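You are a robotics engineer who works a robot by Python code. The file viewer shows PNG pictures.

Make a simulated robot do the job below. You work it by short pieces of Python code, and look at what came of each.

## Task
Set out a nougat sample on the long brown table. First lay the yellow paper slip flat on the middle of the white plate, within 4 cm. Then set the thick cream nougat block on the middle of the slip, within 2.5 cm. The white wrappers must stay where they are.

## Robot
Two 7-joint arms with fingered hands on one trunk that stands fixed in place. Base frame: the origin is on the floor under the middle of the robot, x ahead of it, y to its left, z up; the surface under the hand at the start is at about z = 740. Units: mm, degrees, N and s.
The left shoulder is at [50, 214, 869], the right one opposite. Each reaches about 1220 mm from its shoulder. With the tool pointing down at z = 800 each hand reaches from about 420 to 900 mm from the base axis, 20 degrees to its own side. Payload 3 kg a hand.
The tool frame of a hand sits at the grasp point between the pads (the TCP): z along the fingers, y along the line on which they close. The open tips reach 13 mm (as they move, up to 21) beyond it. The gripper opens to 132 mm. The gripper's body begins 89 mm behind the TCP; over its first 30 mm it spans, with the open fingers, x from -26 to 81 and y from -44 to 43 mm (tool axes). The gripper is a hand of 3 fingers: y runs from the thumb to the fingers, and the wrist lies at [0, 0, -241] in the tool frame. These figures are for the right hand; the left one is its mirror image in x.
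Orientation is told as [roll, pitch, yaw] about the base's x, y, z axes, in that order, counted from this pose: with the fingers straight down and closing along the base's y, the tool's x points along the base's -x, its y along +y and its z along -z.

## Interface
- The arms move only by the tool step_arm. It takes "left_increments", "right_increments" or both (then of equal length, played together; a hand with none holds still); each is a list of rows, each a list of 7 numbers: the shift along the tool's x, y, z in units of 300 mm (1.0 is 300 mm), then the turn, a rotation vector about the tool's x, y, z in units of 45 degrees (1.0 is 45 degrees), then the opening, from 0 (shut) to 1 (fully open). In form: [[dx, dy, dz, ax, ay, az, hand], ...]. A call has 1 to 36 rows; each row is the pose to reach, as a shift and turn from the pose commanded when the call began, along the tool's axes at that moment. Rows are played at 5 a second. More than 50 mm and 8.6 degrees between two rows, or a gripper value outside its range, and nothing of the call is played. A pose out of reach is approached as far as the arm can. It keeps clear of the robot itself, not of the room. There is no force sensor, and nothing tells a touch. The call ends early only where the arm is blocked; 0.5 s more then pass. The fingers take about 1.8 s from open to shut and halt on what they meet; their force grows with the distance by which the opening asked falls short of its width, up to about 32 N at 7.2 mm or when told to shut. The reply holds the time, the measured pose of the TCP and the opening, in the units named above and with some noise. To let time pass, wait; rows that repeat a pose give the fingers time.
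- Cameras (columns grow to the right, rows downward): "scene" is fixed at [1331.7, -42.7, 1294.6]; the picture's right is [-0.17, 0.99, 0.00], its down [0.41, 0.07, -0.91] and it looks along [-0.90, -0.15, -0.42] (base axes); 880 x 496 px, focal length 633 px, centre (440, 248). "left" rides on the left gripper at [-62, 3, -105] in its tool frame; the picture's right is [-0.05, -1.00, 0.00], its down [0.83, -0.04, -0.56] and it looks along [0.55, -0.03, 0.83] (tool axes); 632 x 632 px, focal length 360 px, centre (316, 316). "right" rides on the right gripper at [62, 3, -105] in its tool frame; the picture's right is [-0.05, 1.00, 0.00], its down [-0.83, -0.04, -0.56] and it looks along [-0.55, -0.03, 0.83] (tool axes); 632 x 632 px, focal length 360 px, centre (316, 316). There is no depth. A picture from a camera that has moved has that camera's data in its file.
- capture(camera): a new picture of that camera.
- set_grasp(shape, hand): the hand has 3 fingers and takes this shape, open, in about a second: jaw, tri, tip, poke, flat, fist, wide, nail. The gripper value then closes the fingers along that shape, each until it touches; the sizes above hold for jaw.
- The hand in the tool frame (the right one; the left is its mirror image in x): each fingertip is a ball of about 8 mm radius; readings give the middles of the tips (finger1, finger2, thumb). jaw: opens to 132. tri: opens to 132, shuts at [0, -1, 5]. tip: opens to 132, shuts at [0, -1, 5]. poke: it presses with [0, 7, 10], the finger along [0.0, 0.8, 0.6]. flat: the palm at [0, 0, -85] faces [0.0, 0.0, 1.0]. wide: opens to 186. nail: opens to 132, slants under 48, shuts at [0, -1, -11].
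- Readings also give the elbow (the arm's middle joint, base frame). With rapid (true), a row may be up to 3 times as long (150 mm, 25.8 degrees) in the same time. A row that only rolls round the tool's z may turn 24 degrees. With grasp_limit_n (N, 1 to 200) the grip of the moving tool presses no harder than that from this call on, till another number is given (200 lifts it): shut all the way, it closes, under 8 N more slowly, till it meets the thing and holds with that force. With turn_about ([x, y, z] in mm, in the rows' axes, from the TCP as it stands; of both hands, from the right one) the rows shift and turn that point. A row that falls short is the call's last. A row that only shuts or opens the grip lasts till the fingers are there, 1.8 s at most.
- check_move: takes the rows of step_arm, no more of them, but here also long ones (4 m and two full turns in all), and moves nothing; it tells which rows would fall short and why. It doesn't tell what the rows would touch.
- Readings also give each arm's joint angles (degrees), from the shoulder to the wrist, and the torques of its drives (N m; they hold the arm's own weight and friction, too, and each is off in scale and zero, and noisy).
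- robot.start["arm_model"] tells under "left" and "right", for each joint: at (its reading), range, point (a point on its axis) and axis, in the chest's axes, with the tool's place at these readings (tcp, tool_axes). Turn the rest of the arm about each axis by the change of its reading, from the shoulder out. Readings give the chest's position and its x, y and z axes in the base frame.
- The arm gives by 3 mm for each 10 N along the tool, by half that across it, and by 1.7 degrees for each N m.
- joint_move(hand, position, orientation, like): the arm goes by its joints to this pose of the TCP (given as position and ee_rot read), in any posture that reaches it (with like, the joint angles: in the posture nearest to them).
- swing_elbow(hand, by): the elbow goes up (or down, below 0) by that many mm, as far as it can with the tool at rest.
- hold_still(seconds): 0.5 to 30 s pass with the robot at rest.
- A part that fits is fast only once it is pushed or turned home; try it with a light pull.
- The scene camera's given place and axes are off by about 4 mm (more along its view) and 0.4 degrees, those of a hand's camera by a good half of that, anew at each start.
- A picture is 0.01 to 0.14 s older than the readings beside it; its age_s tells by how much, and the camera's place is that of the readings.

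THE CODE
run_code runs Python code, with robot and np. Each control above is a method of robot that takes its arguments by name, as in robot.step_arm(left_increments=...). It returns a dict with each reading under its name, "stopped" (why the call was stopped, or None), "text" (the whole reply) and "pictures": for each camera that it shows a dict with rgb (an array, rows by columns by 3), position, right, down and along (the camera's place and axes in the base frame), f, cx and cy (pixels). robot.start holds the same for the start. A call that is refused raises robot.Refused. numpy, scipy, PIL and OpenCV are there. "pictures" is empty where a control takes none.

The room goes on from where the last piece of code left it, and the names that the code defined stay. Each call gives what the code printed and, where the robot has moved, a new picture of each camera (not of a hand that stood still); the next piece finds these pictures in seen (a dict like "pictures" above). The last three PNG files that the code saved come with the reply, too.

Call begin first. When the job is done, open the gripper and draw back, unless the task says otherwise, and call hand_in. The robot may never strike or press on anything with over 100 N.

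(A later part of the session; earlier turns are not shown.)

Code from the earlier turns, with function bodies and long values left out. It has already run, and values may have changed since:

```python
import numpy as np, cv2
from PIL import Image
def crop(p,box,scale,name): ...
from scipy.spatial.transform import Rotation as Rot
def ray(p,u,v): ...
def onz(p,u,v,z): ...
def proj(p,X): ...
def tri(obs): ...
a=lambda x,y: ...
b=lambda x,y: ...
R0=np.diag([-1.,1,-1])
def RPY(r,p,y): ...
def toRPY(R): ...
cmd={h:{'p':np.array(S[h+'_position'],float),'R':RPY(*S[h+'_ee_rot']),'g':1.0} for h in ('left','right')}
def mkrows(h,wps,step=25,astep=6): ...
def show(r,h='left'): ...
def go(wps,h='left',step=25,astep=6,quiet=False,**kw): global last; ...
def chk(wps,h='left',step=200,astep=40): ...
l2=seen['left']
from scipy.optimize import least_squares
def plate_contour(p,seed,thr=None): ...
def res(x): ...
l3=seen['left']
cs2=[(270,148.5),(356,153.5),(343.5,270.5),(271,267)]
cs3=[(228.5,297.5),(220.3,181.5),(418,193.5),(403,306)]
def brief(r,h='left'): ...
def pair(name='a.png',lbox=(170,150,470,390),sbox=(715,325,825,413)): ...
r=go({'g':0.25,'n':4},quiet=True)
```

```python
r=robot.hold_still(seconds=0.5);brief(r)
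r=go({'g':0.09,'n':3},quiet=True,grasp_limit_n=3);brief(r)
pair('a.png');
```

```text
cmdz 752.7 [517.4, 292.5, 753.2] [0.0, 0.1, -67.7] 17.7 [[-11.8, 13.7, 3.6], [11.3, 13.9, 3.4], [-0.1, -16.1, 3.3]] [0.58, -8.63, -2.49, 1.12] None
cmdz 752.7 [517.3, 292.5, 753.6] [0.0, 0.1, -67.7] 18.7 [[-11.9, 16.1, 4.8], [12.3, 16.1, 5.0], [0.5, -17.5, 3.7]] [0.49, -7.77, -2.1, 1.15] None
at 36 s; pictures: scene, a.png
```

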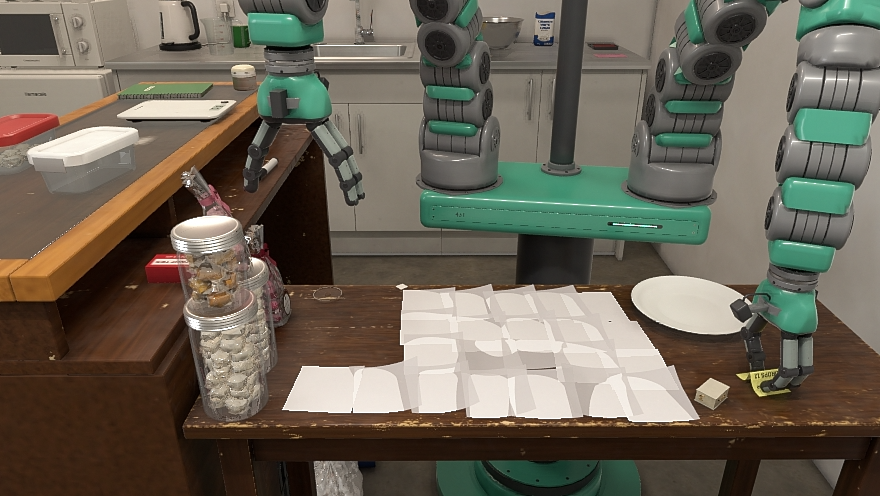

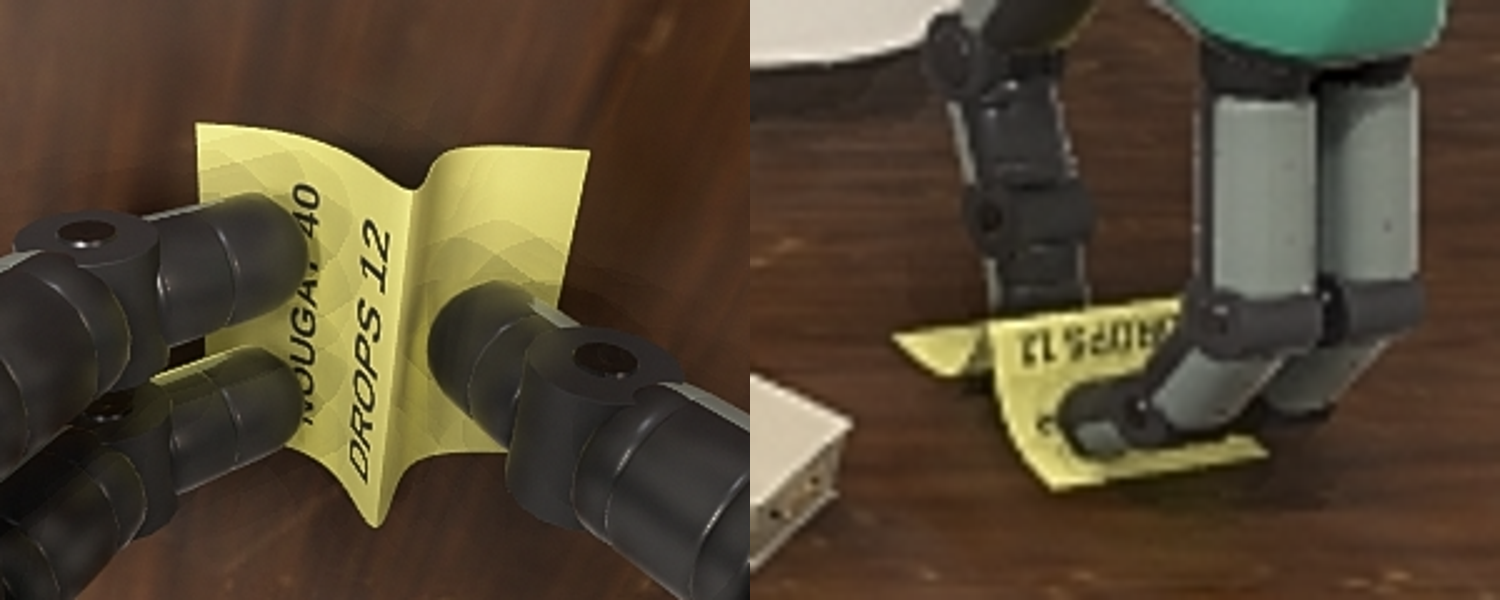

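```python
for i in range(4):
    r=robot.hold_still(seconds=0.5);brief(r)
pair('a.png');
```

```text
cmdz 752.7 [517.3, 292.5, 753.5] [-0.1, 0.1, -67.7] 15.5 [[-11.5, 14.3, 5.3], [12.4, 13.9, 5.0], [0.3, -15.3, 2.8]] [0.56, -7.81, -2.76, 0.76] None
cmdz 752.7 [517.3, 292.5, 753.4] [-0.1, 0.1, -67.7] 12.9 [[-11.6, 11.7, 3.7], [12.0, 12.8, 3.9], [-0.4, -13.6, 3.0]] [0.51, -8.38, -2.46, 1.18] None
cmdz 752.7 [517.4, 292.5, 753.3] [0.0, 0.1, -67.7] 11.6 [[-11.6, 11.7, 3.7], [12.0, 11.4, 4.7], [-0.1, -13.2, 2.3]] [0.5, -8.33, -2.34, 0.94] None
cmdz 752.7 [517.5, 292.6, 753.4] [0.0, 0.1, -67.7] 11.7 [[-12.0, 11.7, 5.0], [12.0, 11.4, 4.7], [-0.1, -13.2, 2.3]] [0.4, -6.34, -2.3, 2.48] None
at 38 s; pictures: scene, left, a.png
```

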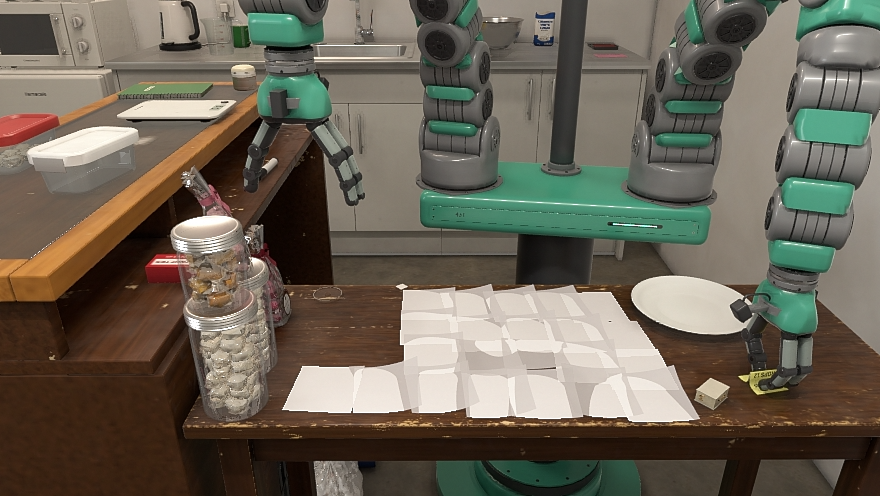

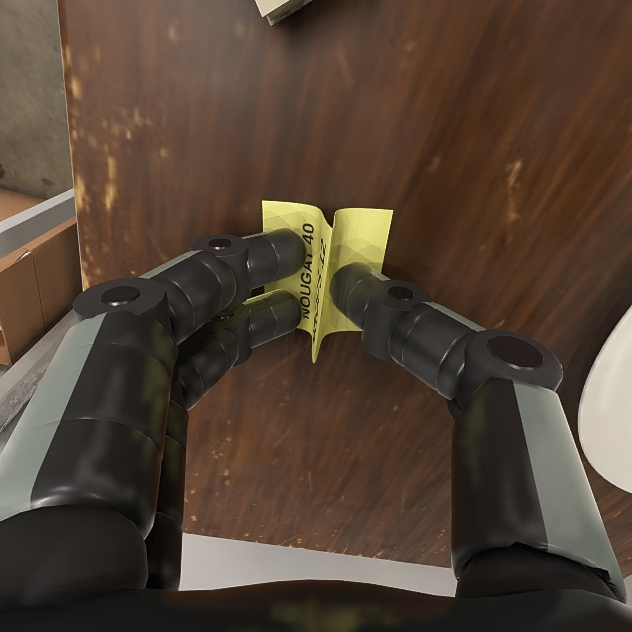

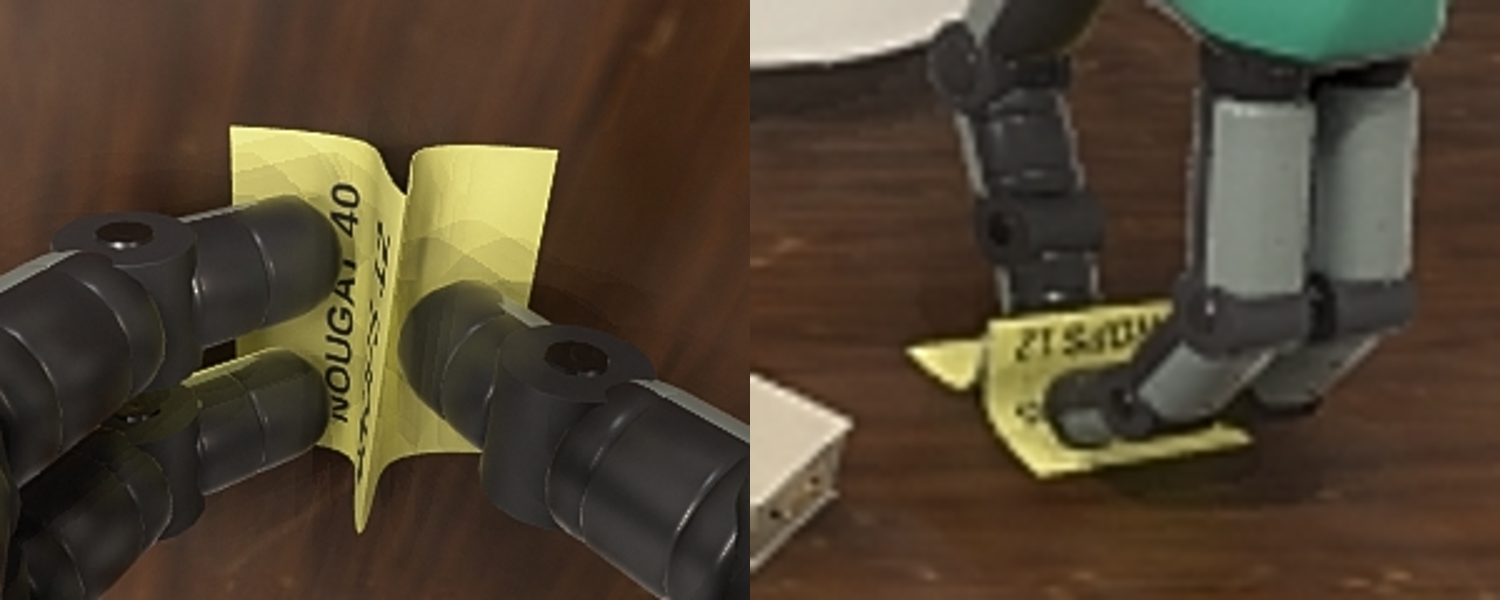

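```python
r=go({'g':0.03,'n':3},quiet=True,grasp_limit_n=3);brief(r)
for i in range(3):
    r=robot.hold_still(seconds=0.5);brief(r)
pair('a.png');
r=go({'p':[519,291.3,770]},step=3,quiet=True);brief(r)
pair('b.png');
```

```text
cmdz 752.7 [517.5, 292.6, 753.2] [0.0, 0.1, -67.7] 9.4 [[-11.7, 11.1, 3.7], [11.9, 9.8, 4.1], [0.5, -10.6, 3.1]] [0.89, -8.96, -2.32, 1.53] None
cmdz 752.7 [517.3, 292.5, 753.2] [0.0, 0.1, -67.7] 9.1 [[-12.2, 9.8, 3.9], [11.9, 9.8, 4.1], [0.5, -10.6, 3.1]] [0.27, -8.94, -2.54, 1.37] None
cmdz 752.7 [517.4, 292.5, 753.1] [0.0, 0.1, -67.7] 8.1 [[-12.2, 9.8, 3.9], [12.2, 8.9, 3.5], [-0.3, -10.6, 3.0]] [0.7, -8.78, -2.75, 1.55] None
cmdz 752.7 [517.3, 292.5, 753.1] [0.0, 0.1, -67.7] 7.5 [[-11.6, 9.1, 3.9], [12.2, 8.9, 3.5], [-0.3, -10.6, 3.0]] [0.59, -8.55, -2.33, 1.62] None
cmdz 770.0 [519.1, 292.5, 769.9] [0.1, 0.1, -67.7] 7.5 [[-11.6, 9.1, 3.9], [12.2, 8.9, 3.5], [-0.3, -10.6, 3.0]] [0.44, -12.23, -2.47, -0.69] None
at 42 s; pictures: scene, left, a.png, b.png
```

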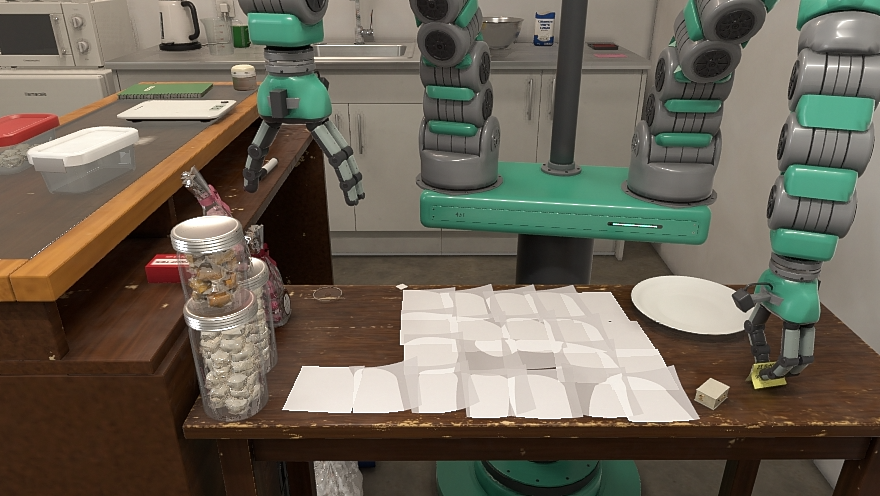

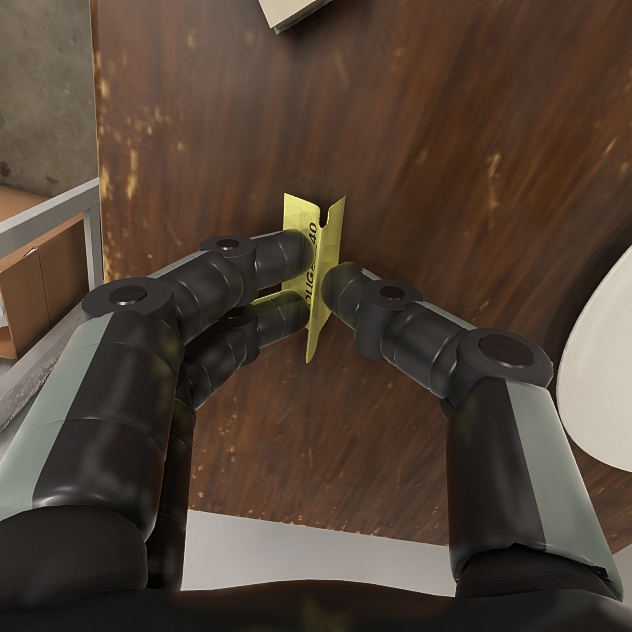

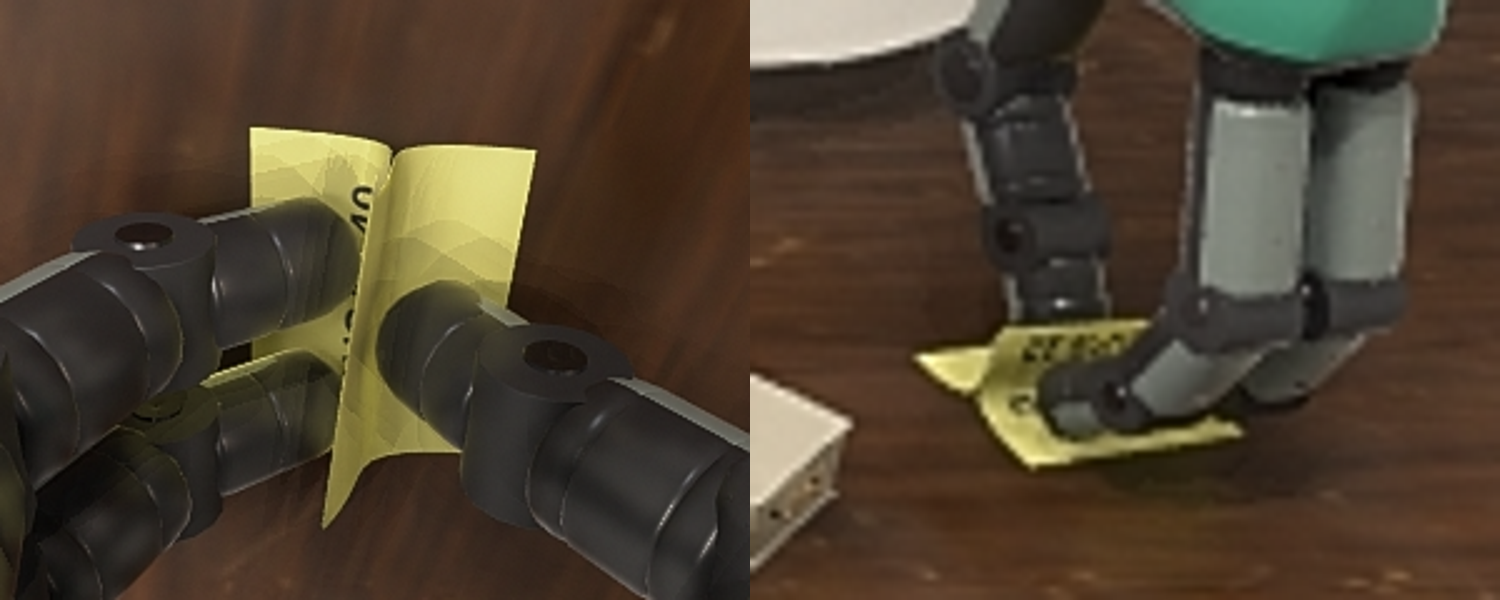

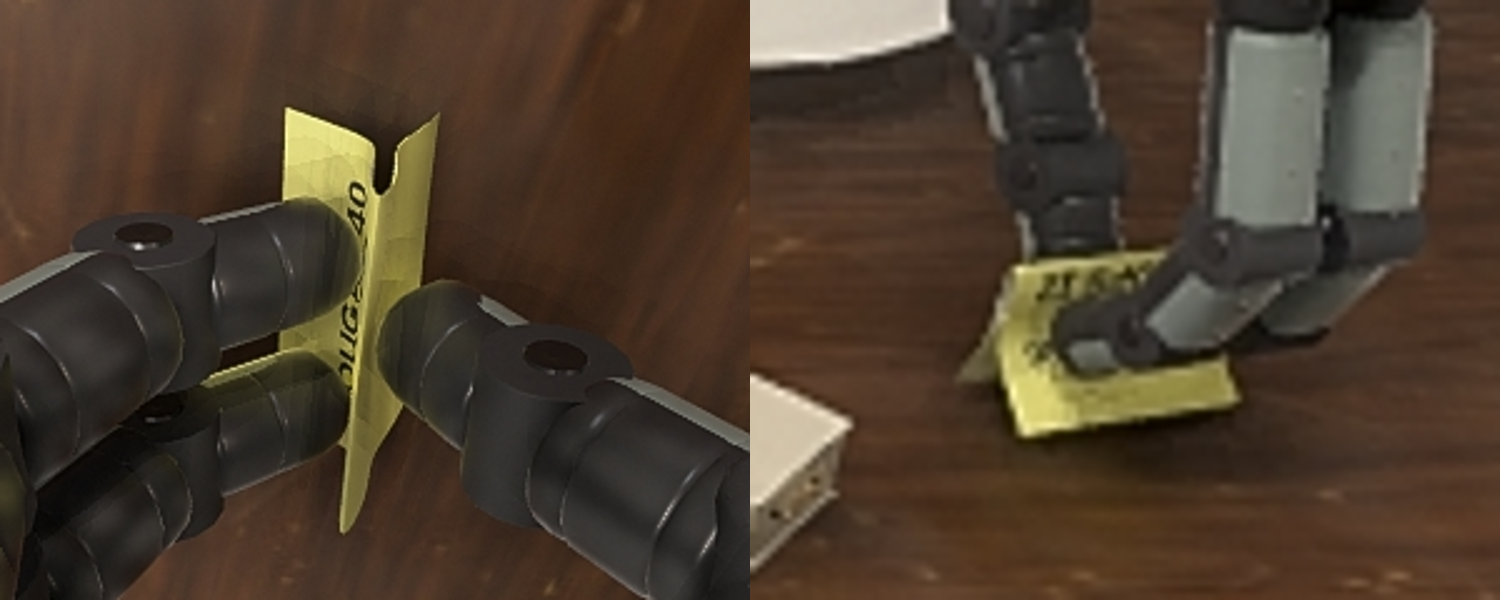

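```python
r=go({'p':[519,291.3,815]},step=10,quiet=True);brief(r)
pair('a.png',sbox=(715,290,825,378));
for yaw in (-68,-90,-30,0):
  for pit in (0,10,20):
    print(yaw,pit,chk([{'p':[329,226,815],'R':Rot.from_euler('y',pit,degrees=True).as_matrix()@RPY(0,0,yaw)},{'p':[329,226,757]}]))
```

```text
cmdz 815.0 [518.8, 291.2, 814.0] [0.0, 0.1, -67.7] 7.5 [[-11.6, 9.1, 3.9], [12.2, 8.9, 3.5], [-0.3, -10.6, 3.0]] [0.29, -10.8, -2.87, -0.5] None
-68 0 left hand would fall short: row 2, 3 (row 2: joint 4 at its end (1 is at the shoulder); short by 64.0 mm and 0.0 degrees; no clear posture reaches the last pose from here; it does with the tool turned by [-6.0, 14.0, 0.0] degrees about the base axes)
left fingertips at the last pose, as now bent (base frame): [[342.0, 219.0, 753.0], [333.0, 241.0, 753.0], [320.0, 223.0, 754.0]]
-68 10 left hand would fall short: row 2, 3 (row 2: joint 4 at its end (1 is at the shoulder); short by 12.0 mm and 0.0 degrees; no clear posture reaches the last pose from here; it does with the tool turned by [-6.0, 14.0, 1.0] degrees about the base axes)
left fingertips at the last pose, as now bent (base frame): [[341.0, 219.0, 751.0], [332.0, 241.0, 752.0], [319.0, 223.0, 755.0]]
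-68 20 every row is in reach
left fingertips at the last pose, as now bent (base frame): [[340.0, 219.0, 749.0], [331.0, 241.0, 752.0], [319.0, 223.0, 757.0]]
-90 0 left hand would fall short: row 2, 3 (row 2: joint 4 at its end (1 is at the shoulder); short by 64.0 mm and 7.0 degrees; no clear posture reaches the last pose from here; it does with the tool turned by [0.0, 15.0, 0.0] degrees about the base axes)
left fingertips at the last pose, as now bent (base frame): [[338.0, 215.0, 753.0], [338.0, 239.0, 753.0], [319.0, 227.0, 754.0]]
-90 10 left hand would fall short: row 2, 3 (row 2: joint 4 at its end (1 is at the shoulder); short by 12.0 mm and 1.0 degrees; no clear posture reaches the last pose from here; it does with the tool turned by [0.0, 15.0, 0.0] degrees about the base axes)
left fingertips at the last pose, as now bent (base frame): [[337.0, 215.0, 751.0], [337.0, 239.0, 751.0], [319.0, 227.0, 756.0]]
-90 20 every row is in reach
left fingertips at the last pose, as now bent (base frame): [[336.0, 215.0, 750.0], [336.0, 239.0, 750.0], [319.0, 227.0, 757.0]]
-30 0 left hand would fall short: row 2, 3 (row 2: joint 4 at its end (1 is at the shoulder); short by 62.0 mm and 11.0 degrees; no clear posture reaches the last pose from here; it does with the tool turned by [-4.0, 14.0, 0.0] degrees about the base axes)
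left fingertips at the last pose, as now bent (base frame): [[344.0, 229.0, 753.0], [323.0, 241.0, 753.0], [324.0, 218.0, 754.0]]
-30 10 left hand would fall short: row 2, 3 (row 2: joint 4 at its end (1 is at the shoulder); short by 10.0 mm and 2.0 degrees; no clear posture reaches the last pose from here; it does with the tool turned by [-13.0, 7.0, 2.0] degrees about the base axes)
left fingertips at the last pose, as now bent (base frame): [[343.0, 229.0, 750.0], [323.0, 241.0, 754.0], [324.0, 218.0, 755.0]]
-30 20 every row is in reach
left fingertips at the last pose, as now bent (base frame): [[342.0, 229.0, 748.0], [322.0, 241.0, 755.0], [323.0, 218.0, 756.0]]
0 0 left hand would fall short: row 2, 3 (row 2: joint 4 at its end (1 is at the shoulder); short by 63.0 mm and 21.0 degrees; no clear posture reaches the last pose from here; it does with the tool turned by [0.0, 15.0, 0.0] degrees about the base axes)
left fingertips at the last pose, as now bent (base frame): [[341.0, 236.0, 753.0], [317.0, 236.0, 753.0], [329.0, 217.0, 754.0]]
0 10 left hand would fall short: row 2, 3 (row 2: joint 4 at its end (1 is at the shoulder); short by 9.0 mm and 2.0 degrees; no clear posture reaches the last pose from here; it does with the tool turned by [-10.0, 11.0, 2.0] degrees about the base axes)
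left fingertips at the last pose, as now bent (base frame): [[340.0, 236.0, 751.0], [317.0, 236.0, 755.0], [329.0, 217.0, 754.0]]
0 20 every row is in reach
left fingertips at the last pose, as now bent (base frame): [[339.0, 236.0, 749.0], [316.0, 236.0, 757.0], [328.0, 217.0, 754.0]]
at 43 s; pictures: scene, left, a.png
```

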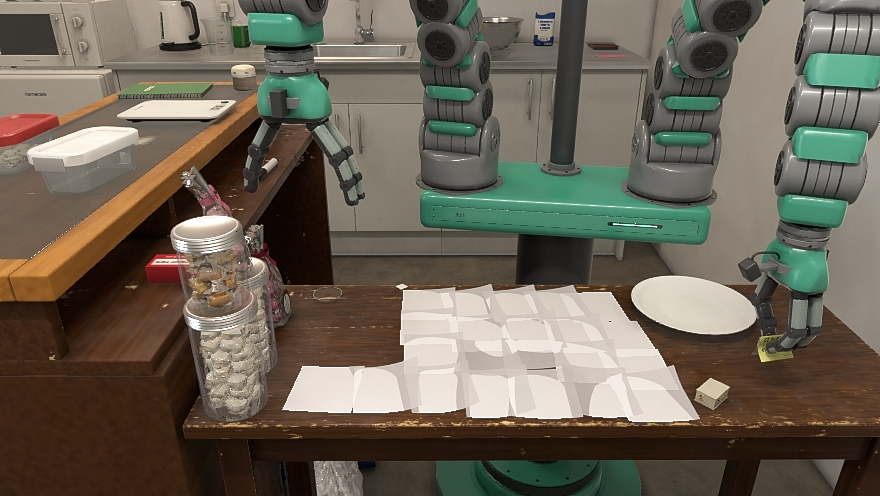

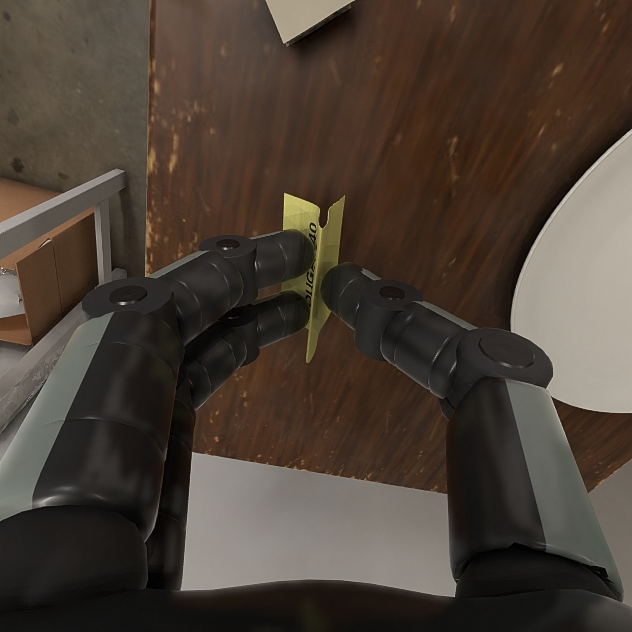

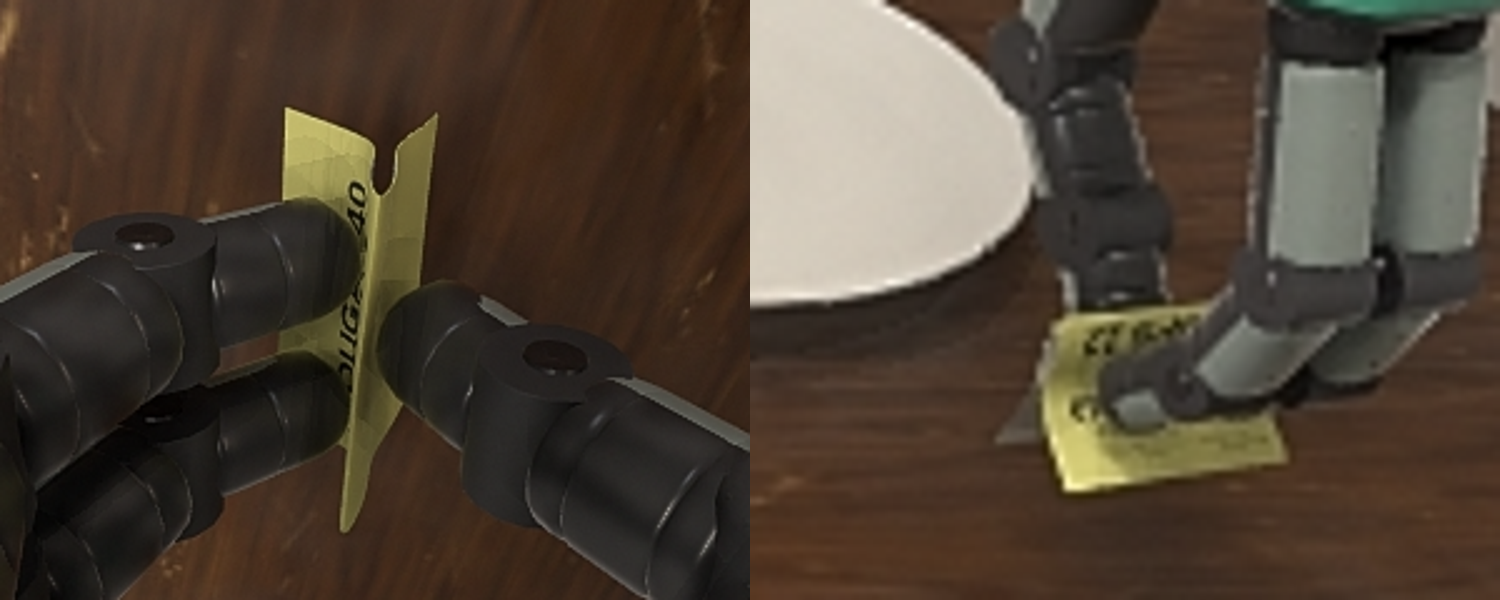

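```python
def RT(yaw,pit): return Rot.from_euler('y',pit,degrees=True).as_matrix()@RPY(0,0,yaw)
wps=[{'p':[440,262,815],'R':RT(-30,10)},{'p':[332,226,805],'R':RT(0,17)}]
t=chk(wps+[{'p':[329,226,757]}],step=30,astep=8);print(t)
if t.startswith('every'):
    r=go(wps,step=12,astep=4)
    pair('a.png',sbox=(630,250,760,354));
```

```text
every row is in reach
left fingertips at the last pose, as now bent (base frame): [[339.0, 236.0, 749.0], [316.0, 236.0, 756.0], [328.0, 217.0, 754.0]]
t 47.6 stopped None pos [331.7, 227.1, 803.6] rot [0.2, 16.9, 0.4] w 7.5
  cmd [332. 226. 805.] [ 0. 17.  0.] 0.03 tips [[-11.6, 9.1, 3.9], [12.2, 8.9, 3.5], [-0.3, -10.6, 3.0]]
  q [1.9, 6.4, -0.1, 35.2, -0.7, 12.3, 89.0] tau [0.67, -9.43, -1.22, 0.09, -0.25, 0.09, 0.08] elbow [347.8, 224.8, 1317.3]
at 48 s; pictures: scene, left, a.png
```

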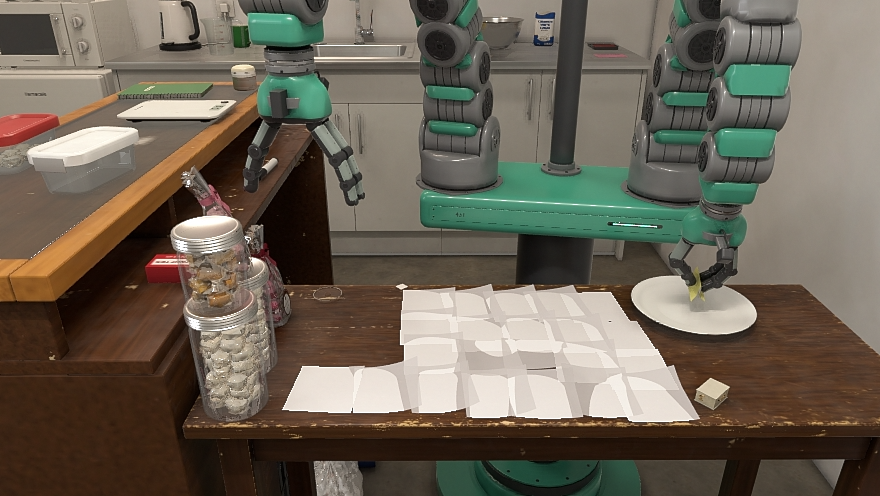

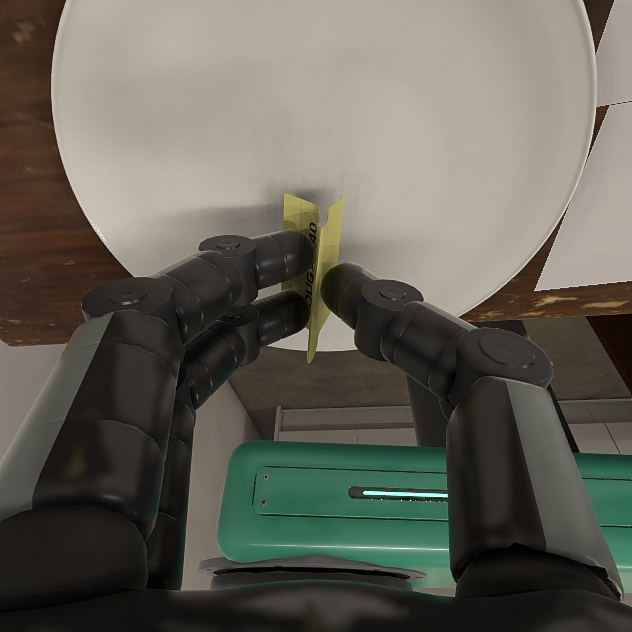

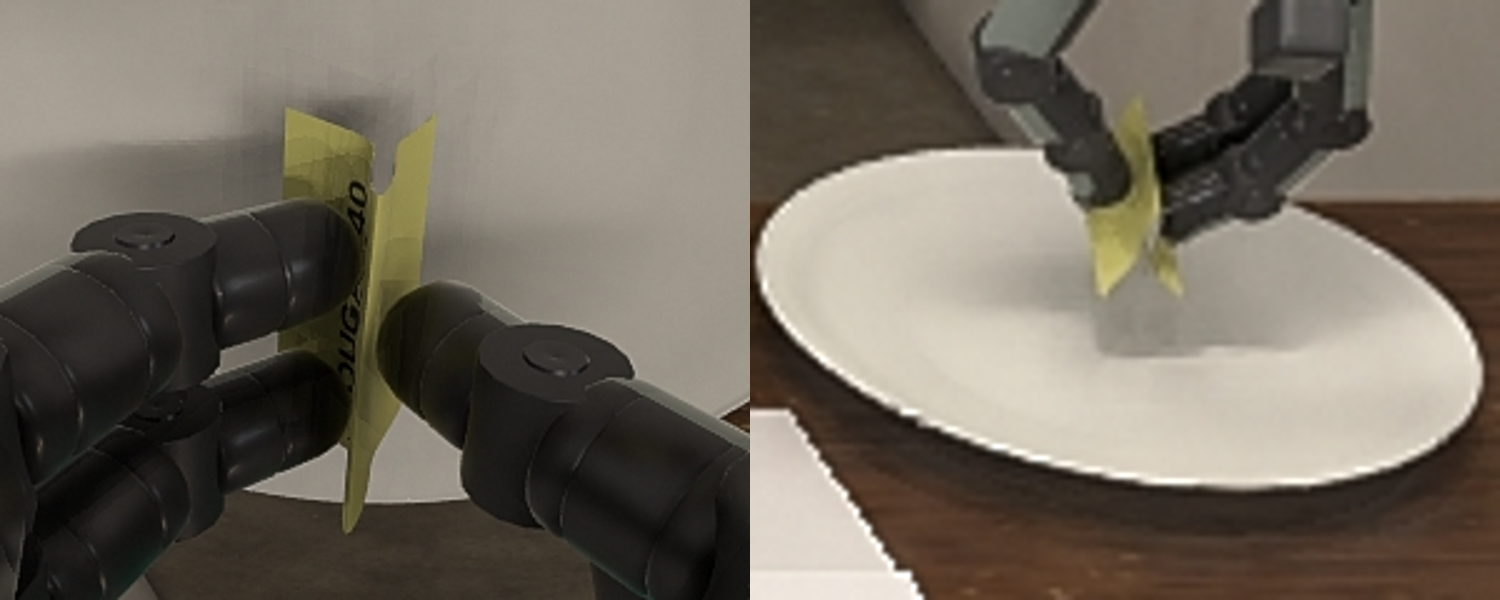

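```python
l4=seen['left'];s4=seen['scene']
pts=[(70,3),(55,50),(51.5,90),(56,140),(75,200),(105,252),(583,3),(594,50),(597,90),(592,140),(572,200),(540,250),(490,298),(330,351.5)]
for z in (754,758,762):
    P=np.array([onz(l4,u,v,z) for u,v in pts])
    f=least_squares(lambda x:np.hypot(P[:,0]-x[0],P[:,1]-x[1])-x[2],[328,226,100]);print(z,f.x,np.std(f.fun))
k=130/750
print(tri([(l4,284.5,193),(s4,630+(1182-750)*k,250+295*k)]))
print(tri([(l4,345,195.5),(s4,630+(1103-750)*k,250+298*k)]))
r=go({'p':[332,226,776]},step=5)
pair('a.png',sbox=(630,250,760,354));
```

```text
754 [326.328 226.401 103.3  ] 0.7408421855367645
758 [329.214 226.531 100.174] 0.7184263856717916
762 [332.099 226.661  97.049] 0.6960105858069484
(array([353.446, 238.542, 777.563]), [1.3, 1.3])
(array([350.751, 217.828, 772.893]), [1.2, 1.2])
t 49.1 stopped None pos [332.4, 226.0, 776.5] rot [0.2, 17.0, 0.2] w 7.5
  cmd [332. 226. 776.] [ 0. 17.  0.] 0.03 tips [[-11.6, 9.1, 3.9], [12.2, 8.9, 3.5], [-0.3, -10.6, 3.0]]
  q [1.9, 7.9, -0.3, 35.5, -0.3, 10.4, 88.7] tau [0.17, -9.56, -1.82, 0.07, -0.05, 0.34, 0.16] elbow [369.5, 221.1, 1296.1]
at 49 s; pictures: scene, left, a.png
```

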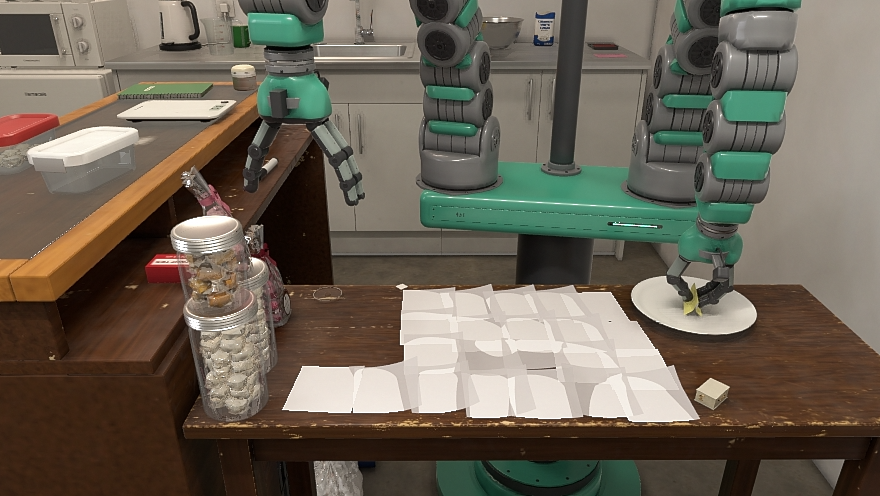

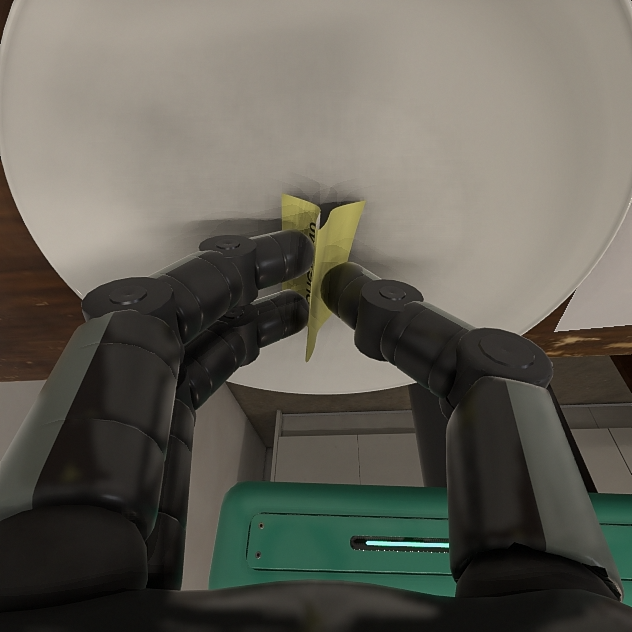

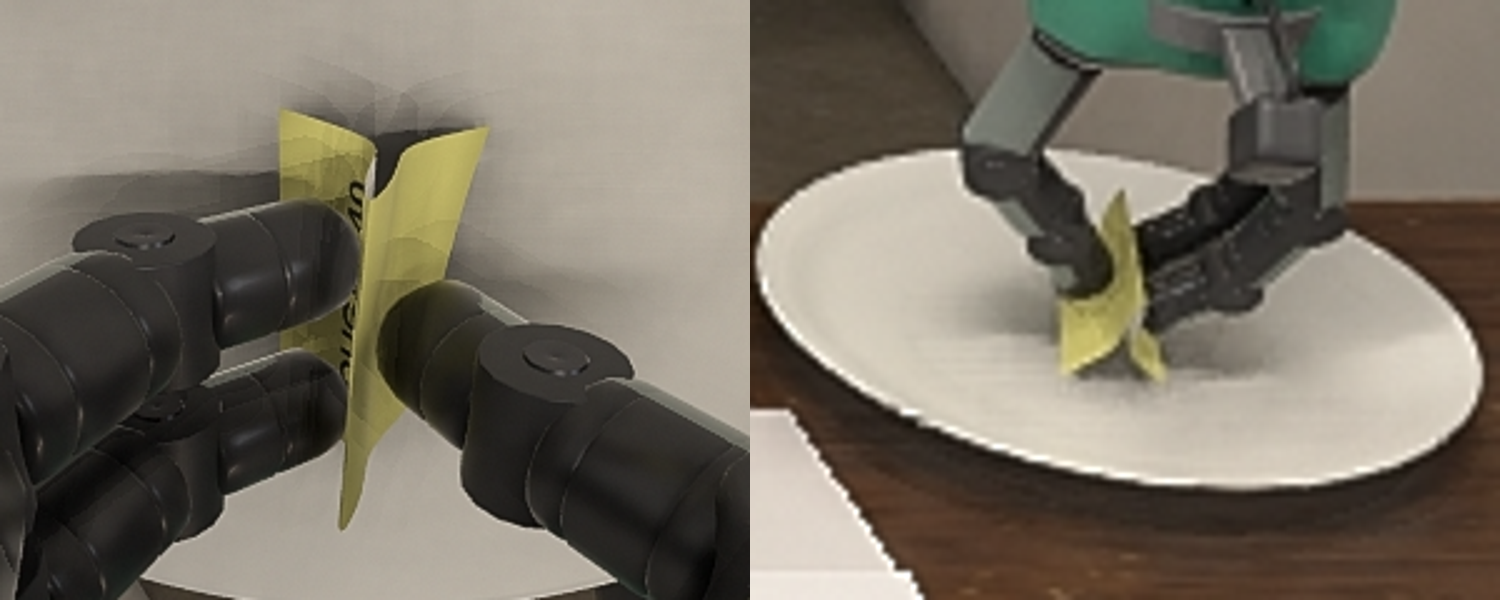

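```python
r=go({'p':[332,226,770]},step=2,quiet=True);brief(r)
pair('a.png',sbox=(630,250,760,354));
r=go({'g':0.2,'n':8},quiet=True);brief(r)
pair('b.png',sbox=(630,250,760,354));
r=go({'g':0.45,'n':8},quiet=True);brief(r)
r=robot.hold_still(seconds=1);brief(r)
pair('c.png',sbox=(630,250,760,354));
```

```text
cmdz 770.0 [332.4, 226.6, 770.2] [0.2, 17.0, 0.2] 7.5 [[-11.6, 9.1, 3.9], [12.2, 8.9, 3.5], [-0.3, -10.6, 3.0]] [0.52, -9.66, -1.44, 0.42] None
cmdz 770.0 [332.5, 226.6, 770.2] [0.2, 16.9, 0.2] 26.5 [[-12.0, 20.8, 5.2], [11.8, 21.1, 5.5], [0.1, -22.3, 4.5]] [0.18, -9.61, -1.69, 0.38] None
cmdz 770.0 [332.5, 226.6, 770.2] [0.2, 16.9, 0.2] 58.2 [[-12.2, 37.5, 4.8], [12.1, 37.5, 5.2], [-0.9, -37.7, 4.0]] [0.62, -9.44, -1.3, 0.41] None
cmdz 770.0 [332.5, 226.6, 770.2] [0.2, 16.9, 0.2] 58.4 [[-12.2, 37.5, 4.8], [12.1, 37.5, 5.2], [-0.9, -37.7, 4.0]] [0.45, -9.19, -0.91, 0.08] None
at 56 s; pictures: scene, left, a.png, b.png, c.png
```

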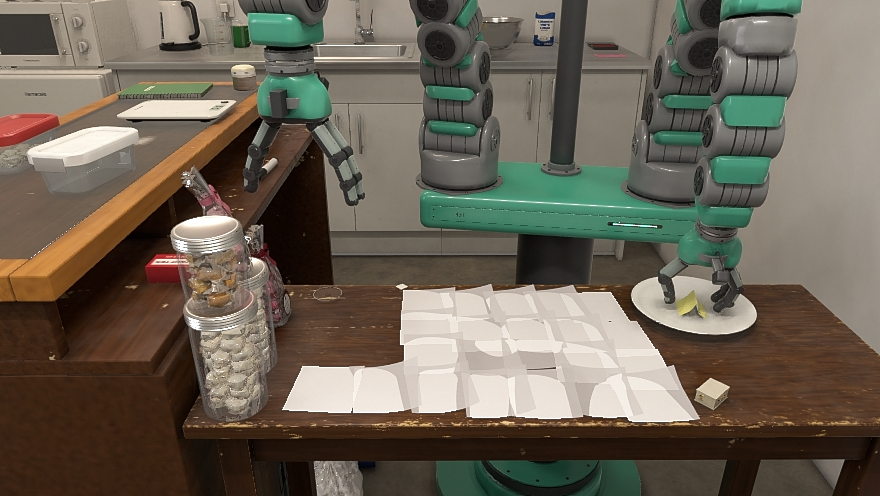

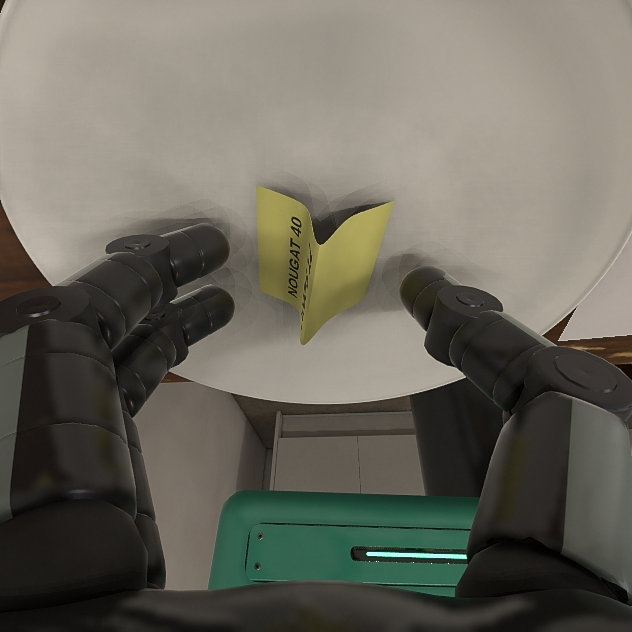

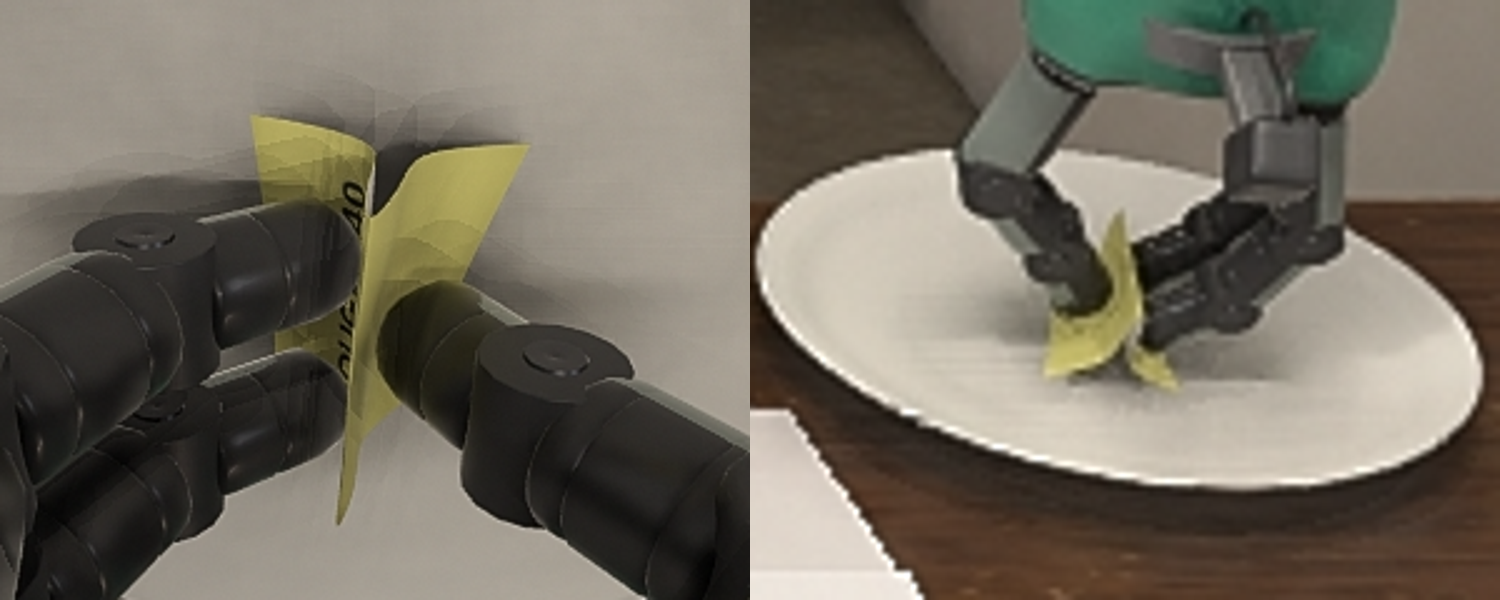

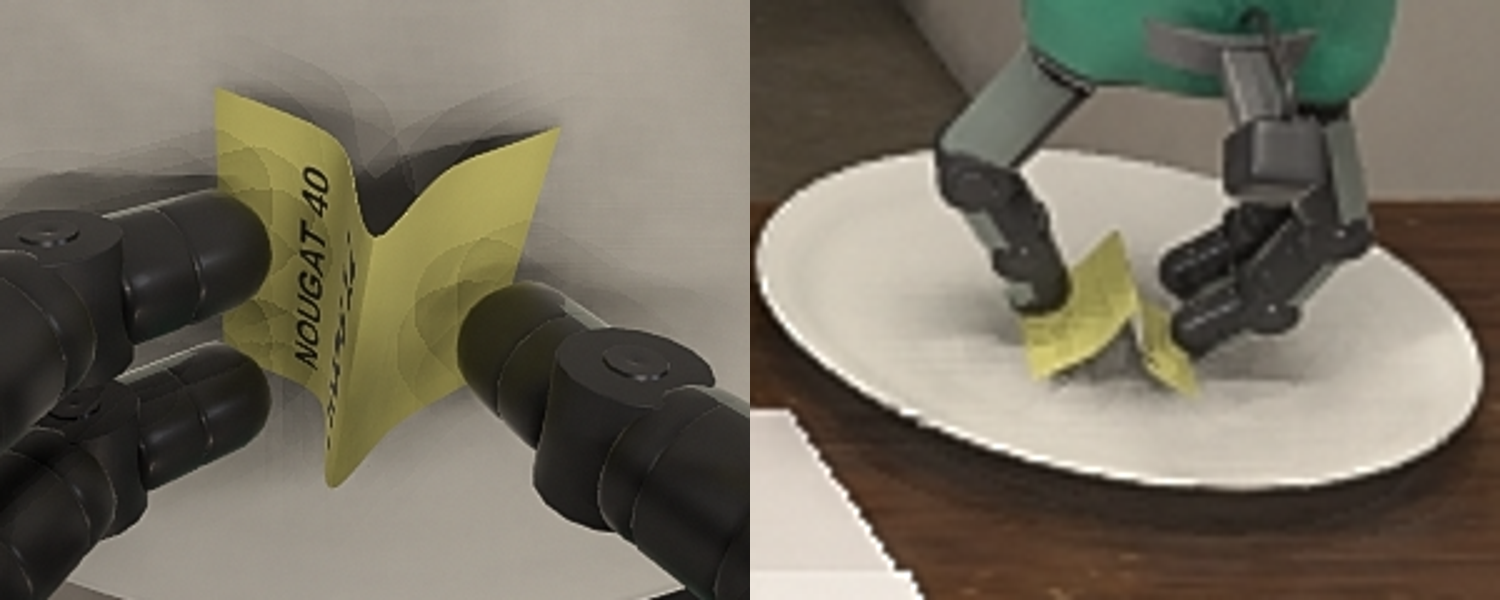

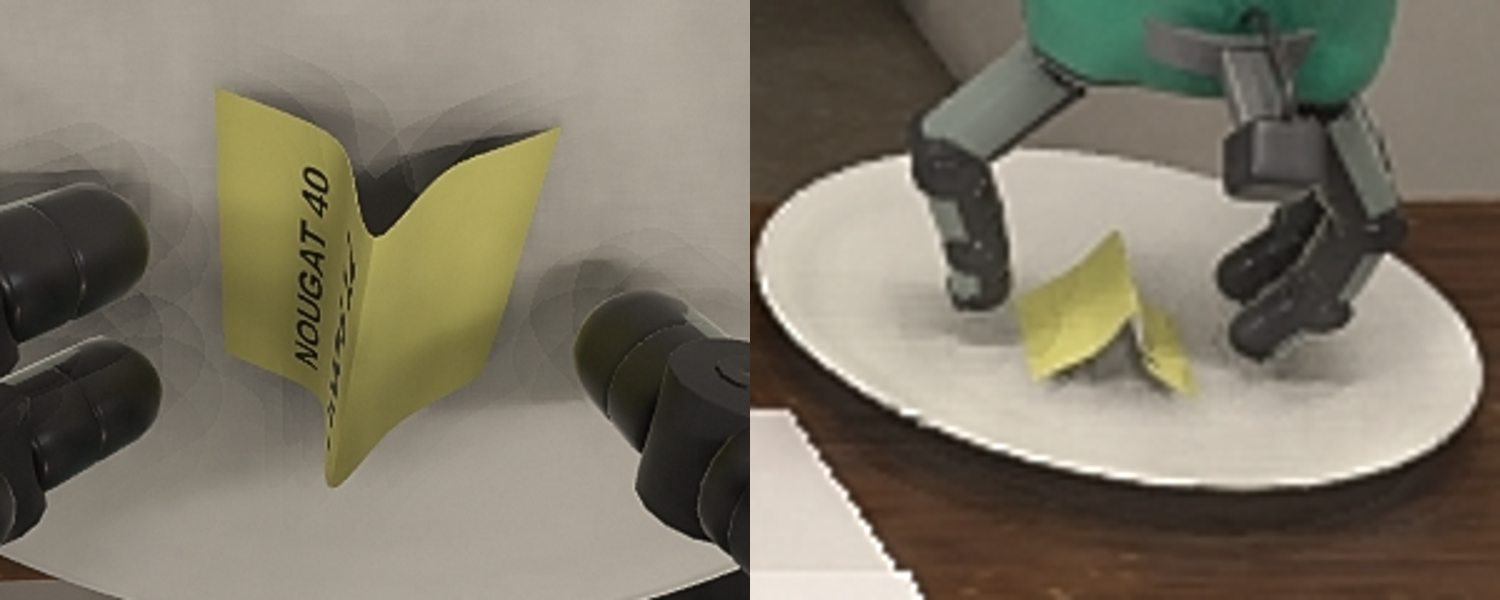

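```python
l5=seen['left'];s5=seen['scene']
L=lambda x,y:(l5,170+x*0.4,150+y*0.4)
Sx=lambda x,y:(s5,630+(x-750)*k,250+y*k)
for n,A_,B_ in [('far left',L(216,87),Sx(1198,397)),('far right',L(561,127),Sx(1036,381)),('far ridge',L(375,238),Sx(1134,312)),('near ridge',L(333,488),Sx(1116,231)),('near right',L(478,377),Sx(1016,298))]:
    print(n,tri([A_,B_]))
r=go({'p':[340,226,810]},step=10)
l6=seen['left'] if False else r['pictures']['left']
crop(l6,(240,110,400,290),5,'a.png')
```

```text
far left (array([361.196, 245.077, 749.31 ]), [0.3, 0.3])
far right (array([357.213, 201.205, 747.744]), [0.4, 0.4])
far ridge (array([358.053, 224.621, 773.185]), [0.8, 0.8])
near ridge (array([309.977, 228.198, 773.83 ]), [1.0, 1.0])
near right (array([306.782, 204.098, 746.952]), [1.0, 1.0])
t 57.8 stopped None pos [340.0, 228.1, 808.9] rot [0.2, 16.8, 0.2] w 58.4
  cmd [340. 226. 810.] [ 0. 17.  0.] 0.45 tips [[-12.2, 37.5, 4.8], [12.1, 37.5, 5.2], [-0.9, -37.7, 4.0]]
  q [1.9, 6.5, -0.4, 34.7, 0.2, 12.9, 88.2] tau [0.57, -8.87, -1.2, 0.01, -0.08, 0.15, 0.1] elbow [351.7, 219.8, 1321.0]
Traceback (most recent call last):
  File "code16", line 8, in <module>
    l6=seen['left'] if False else r['pictures']['left']
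                                  ~~~~~~~~~~~~~^^^^^^^^
KeyError: 'left'
at 58 s; pictures: scene, left
```

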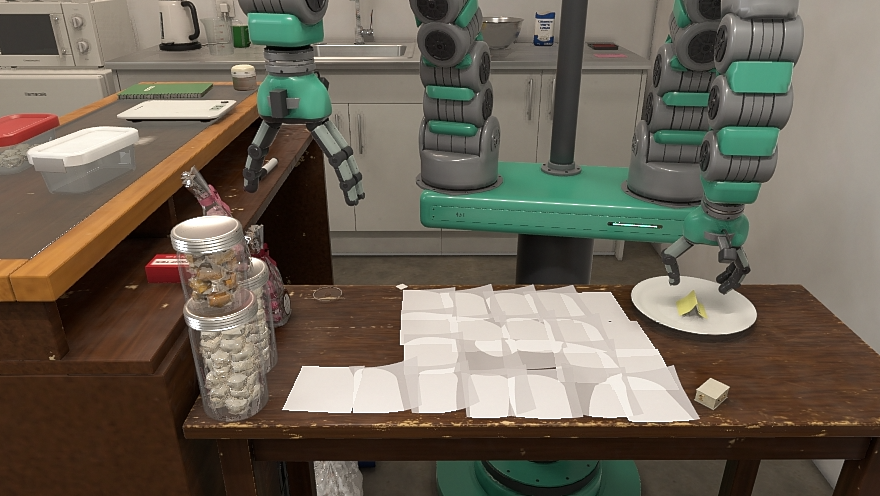

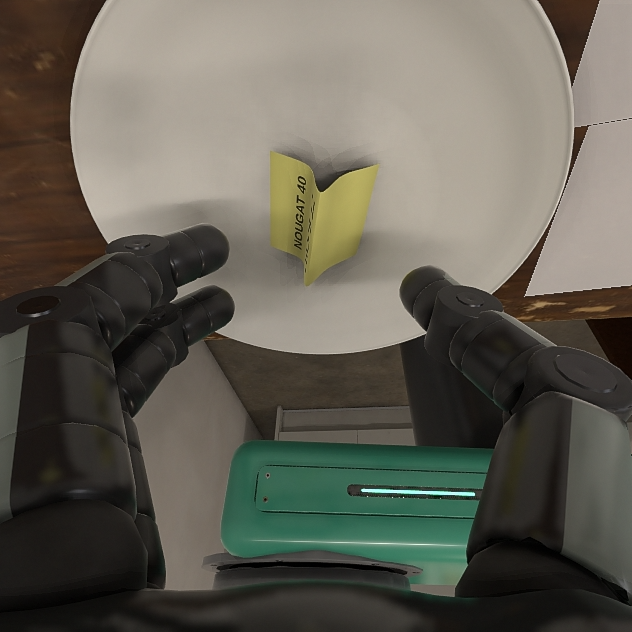

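```python
def RT2(yaw,pit,roll=0): 
    return Rot.from_euler('z',yaw,degrees=True).as_matrix()@Rot.from_euler('y',pit,degrees=True).as_matrix()@Rot.from_euler('x',roll,degrees=True).as_matrix()@R0
def tipsW(r,h='left'):
    R=RPY(*r[h+'_ee_rot']);return np.array(r[h+'_position'])+np.array(r[h+'_fingertips'])@R.T
Rp=RT2(-4,15.5,5)
print(chk([{'p':[334,225,800],'R':Rp},{'p':[334,225,762]}]))
r=go({'p':[334,225,795],'R':Rp,'g':0.12,'n':5},quiet=True,grasp_limit_n=200);brief(r)
r=go({'p':[334,225,778]},step=4,quiet=True);brief(r);print(tipsW(r))
pair('a.png',sbox=(630,250,760,354));
for z in (772,768,766):
    r=go({'p':[334,225,z]},step=2,quiet=True);brief(r)
print(tipsW(r))
pair('b.png',sbox=(630,250,760,354));
```

```text
every row is in reach
left fingertips at the last pose, as now bent (base frame): [[348.0, 262.0, 757.0], [325.0, 264.0, 763.0], [330.0, 189.0, 755.0]]
cmdz 795.0 [335.0, 225.7, 795.5] [5.1, 15.4, -3.8] 21.0 [[-11.8, 17.6, 4.4], [11.9, 18.1, 4.8], [-0.3, -18.3, 4.2]] [0.76, -9.49, -1.24, 0.26] None
cmdz 778.0 [334.6, 224.6, 777.5] [5.0, 15.5, -3.8] 15.1 [[-12.8, 15.9, 4.8], [12.5, 16.0, 5.5], [0.5, -16.8, 4.4]] [0.16, -10.8, -1.25, 0.34] None
[[347.079 240.065 770.807]
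 [322.58  241.853 776.904]
 [331.476 208.419 771.999]]
cmdz 772.0 [333.9, 224.9, 771.6] [5.0, 15.4, -3.8] 15.1 [[-12.8, 15.9, 4.8], [12.5, 16.0, 5.5], [0.5, -16.8, 4.4]] [0.41, -9.45, -1.27, 0.02] None
cmdz 768.0 [335.1, 225.0, 767.7] [5.0, 15.4, -3.8] 15.1 [[-12.8, 15.9, 4.8], [12.5, 16.0, 5.5], [0.5, -16.8, 4.4]] [-0.2, -9.23, -1.37, 0.96] None
cmdz 766.0 [335.2, 226.9, 765.0] [5.0, 15.4, -3.8] 15.1 [[-12.8, 15.9, 4.8], [12.5, 16.0, 5.5], [0.5, -16.8, 4.4]] [0.74, -9.21, -1.37, 0.19] None
[[347.691 242.364 758.327]
 [323.181 244.153 764.382]
 [332.086 210.718 759.495]]
at 63 s; pictures: scene, left, a.png, b.png
```

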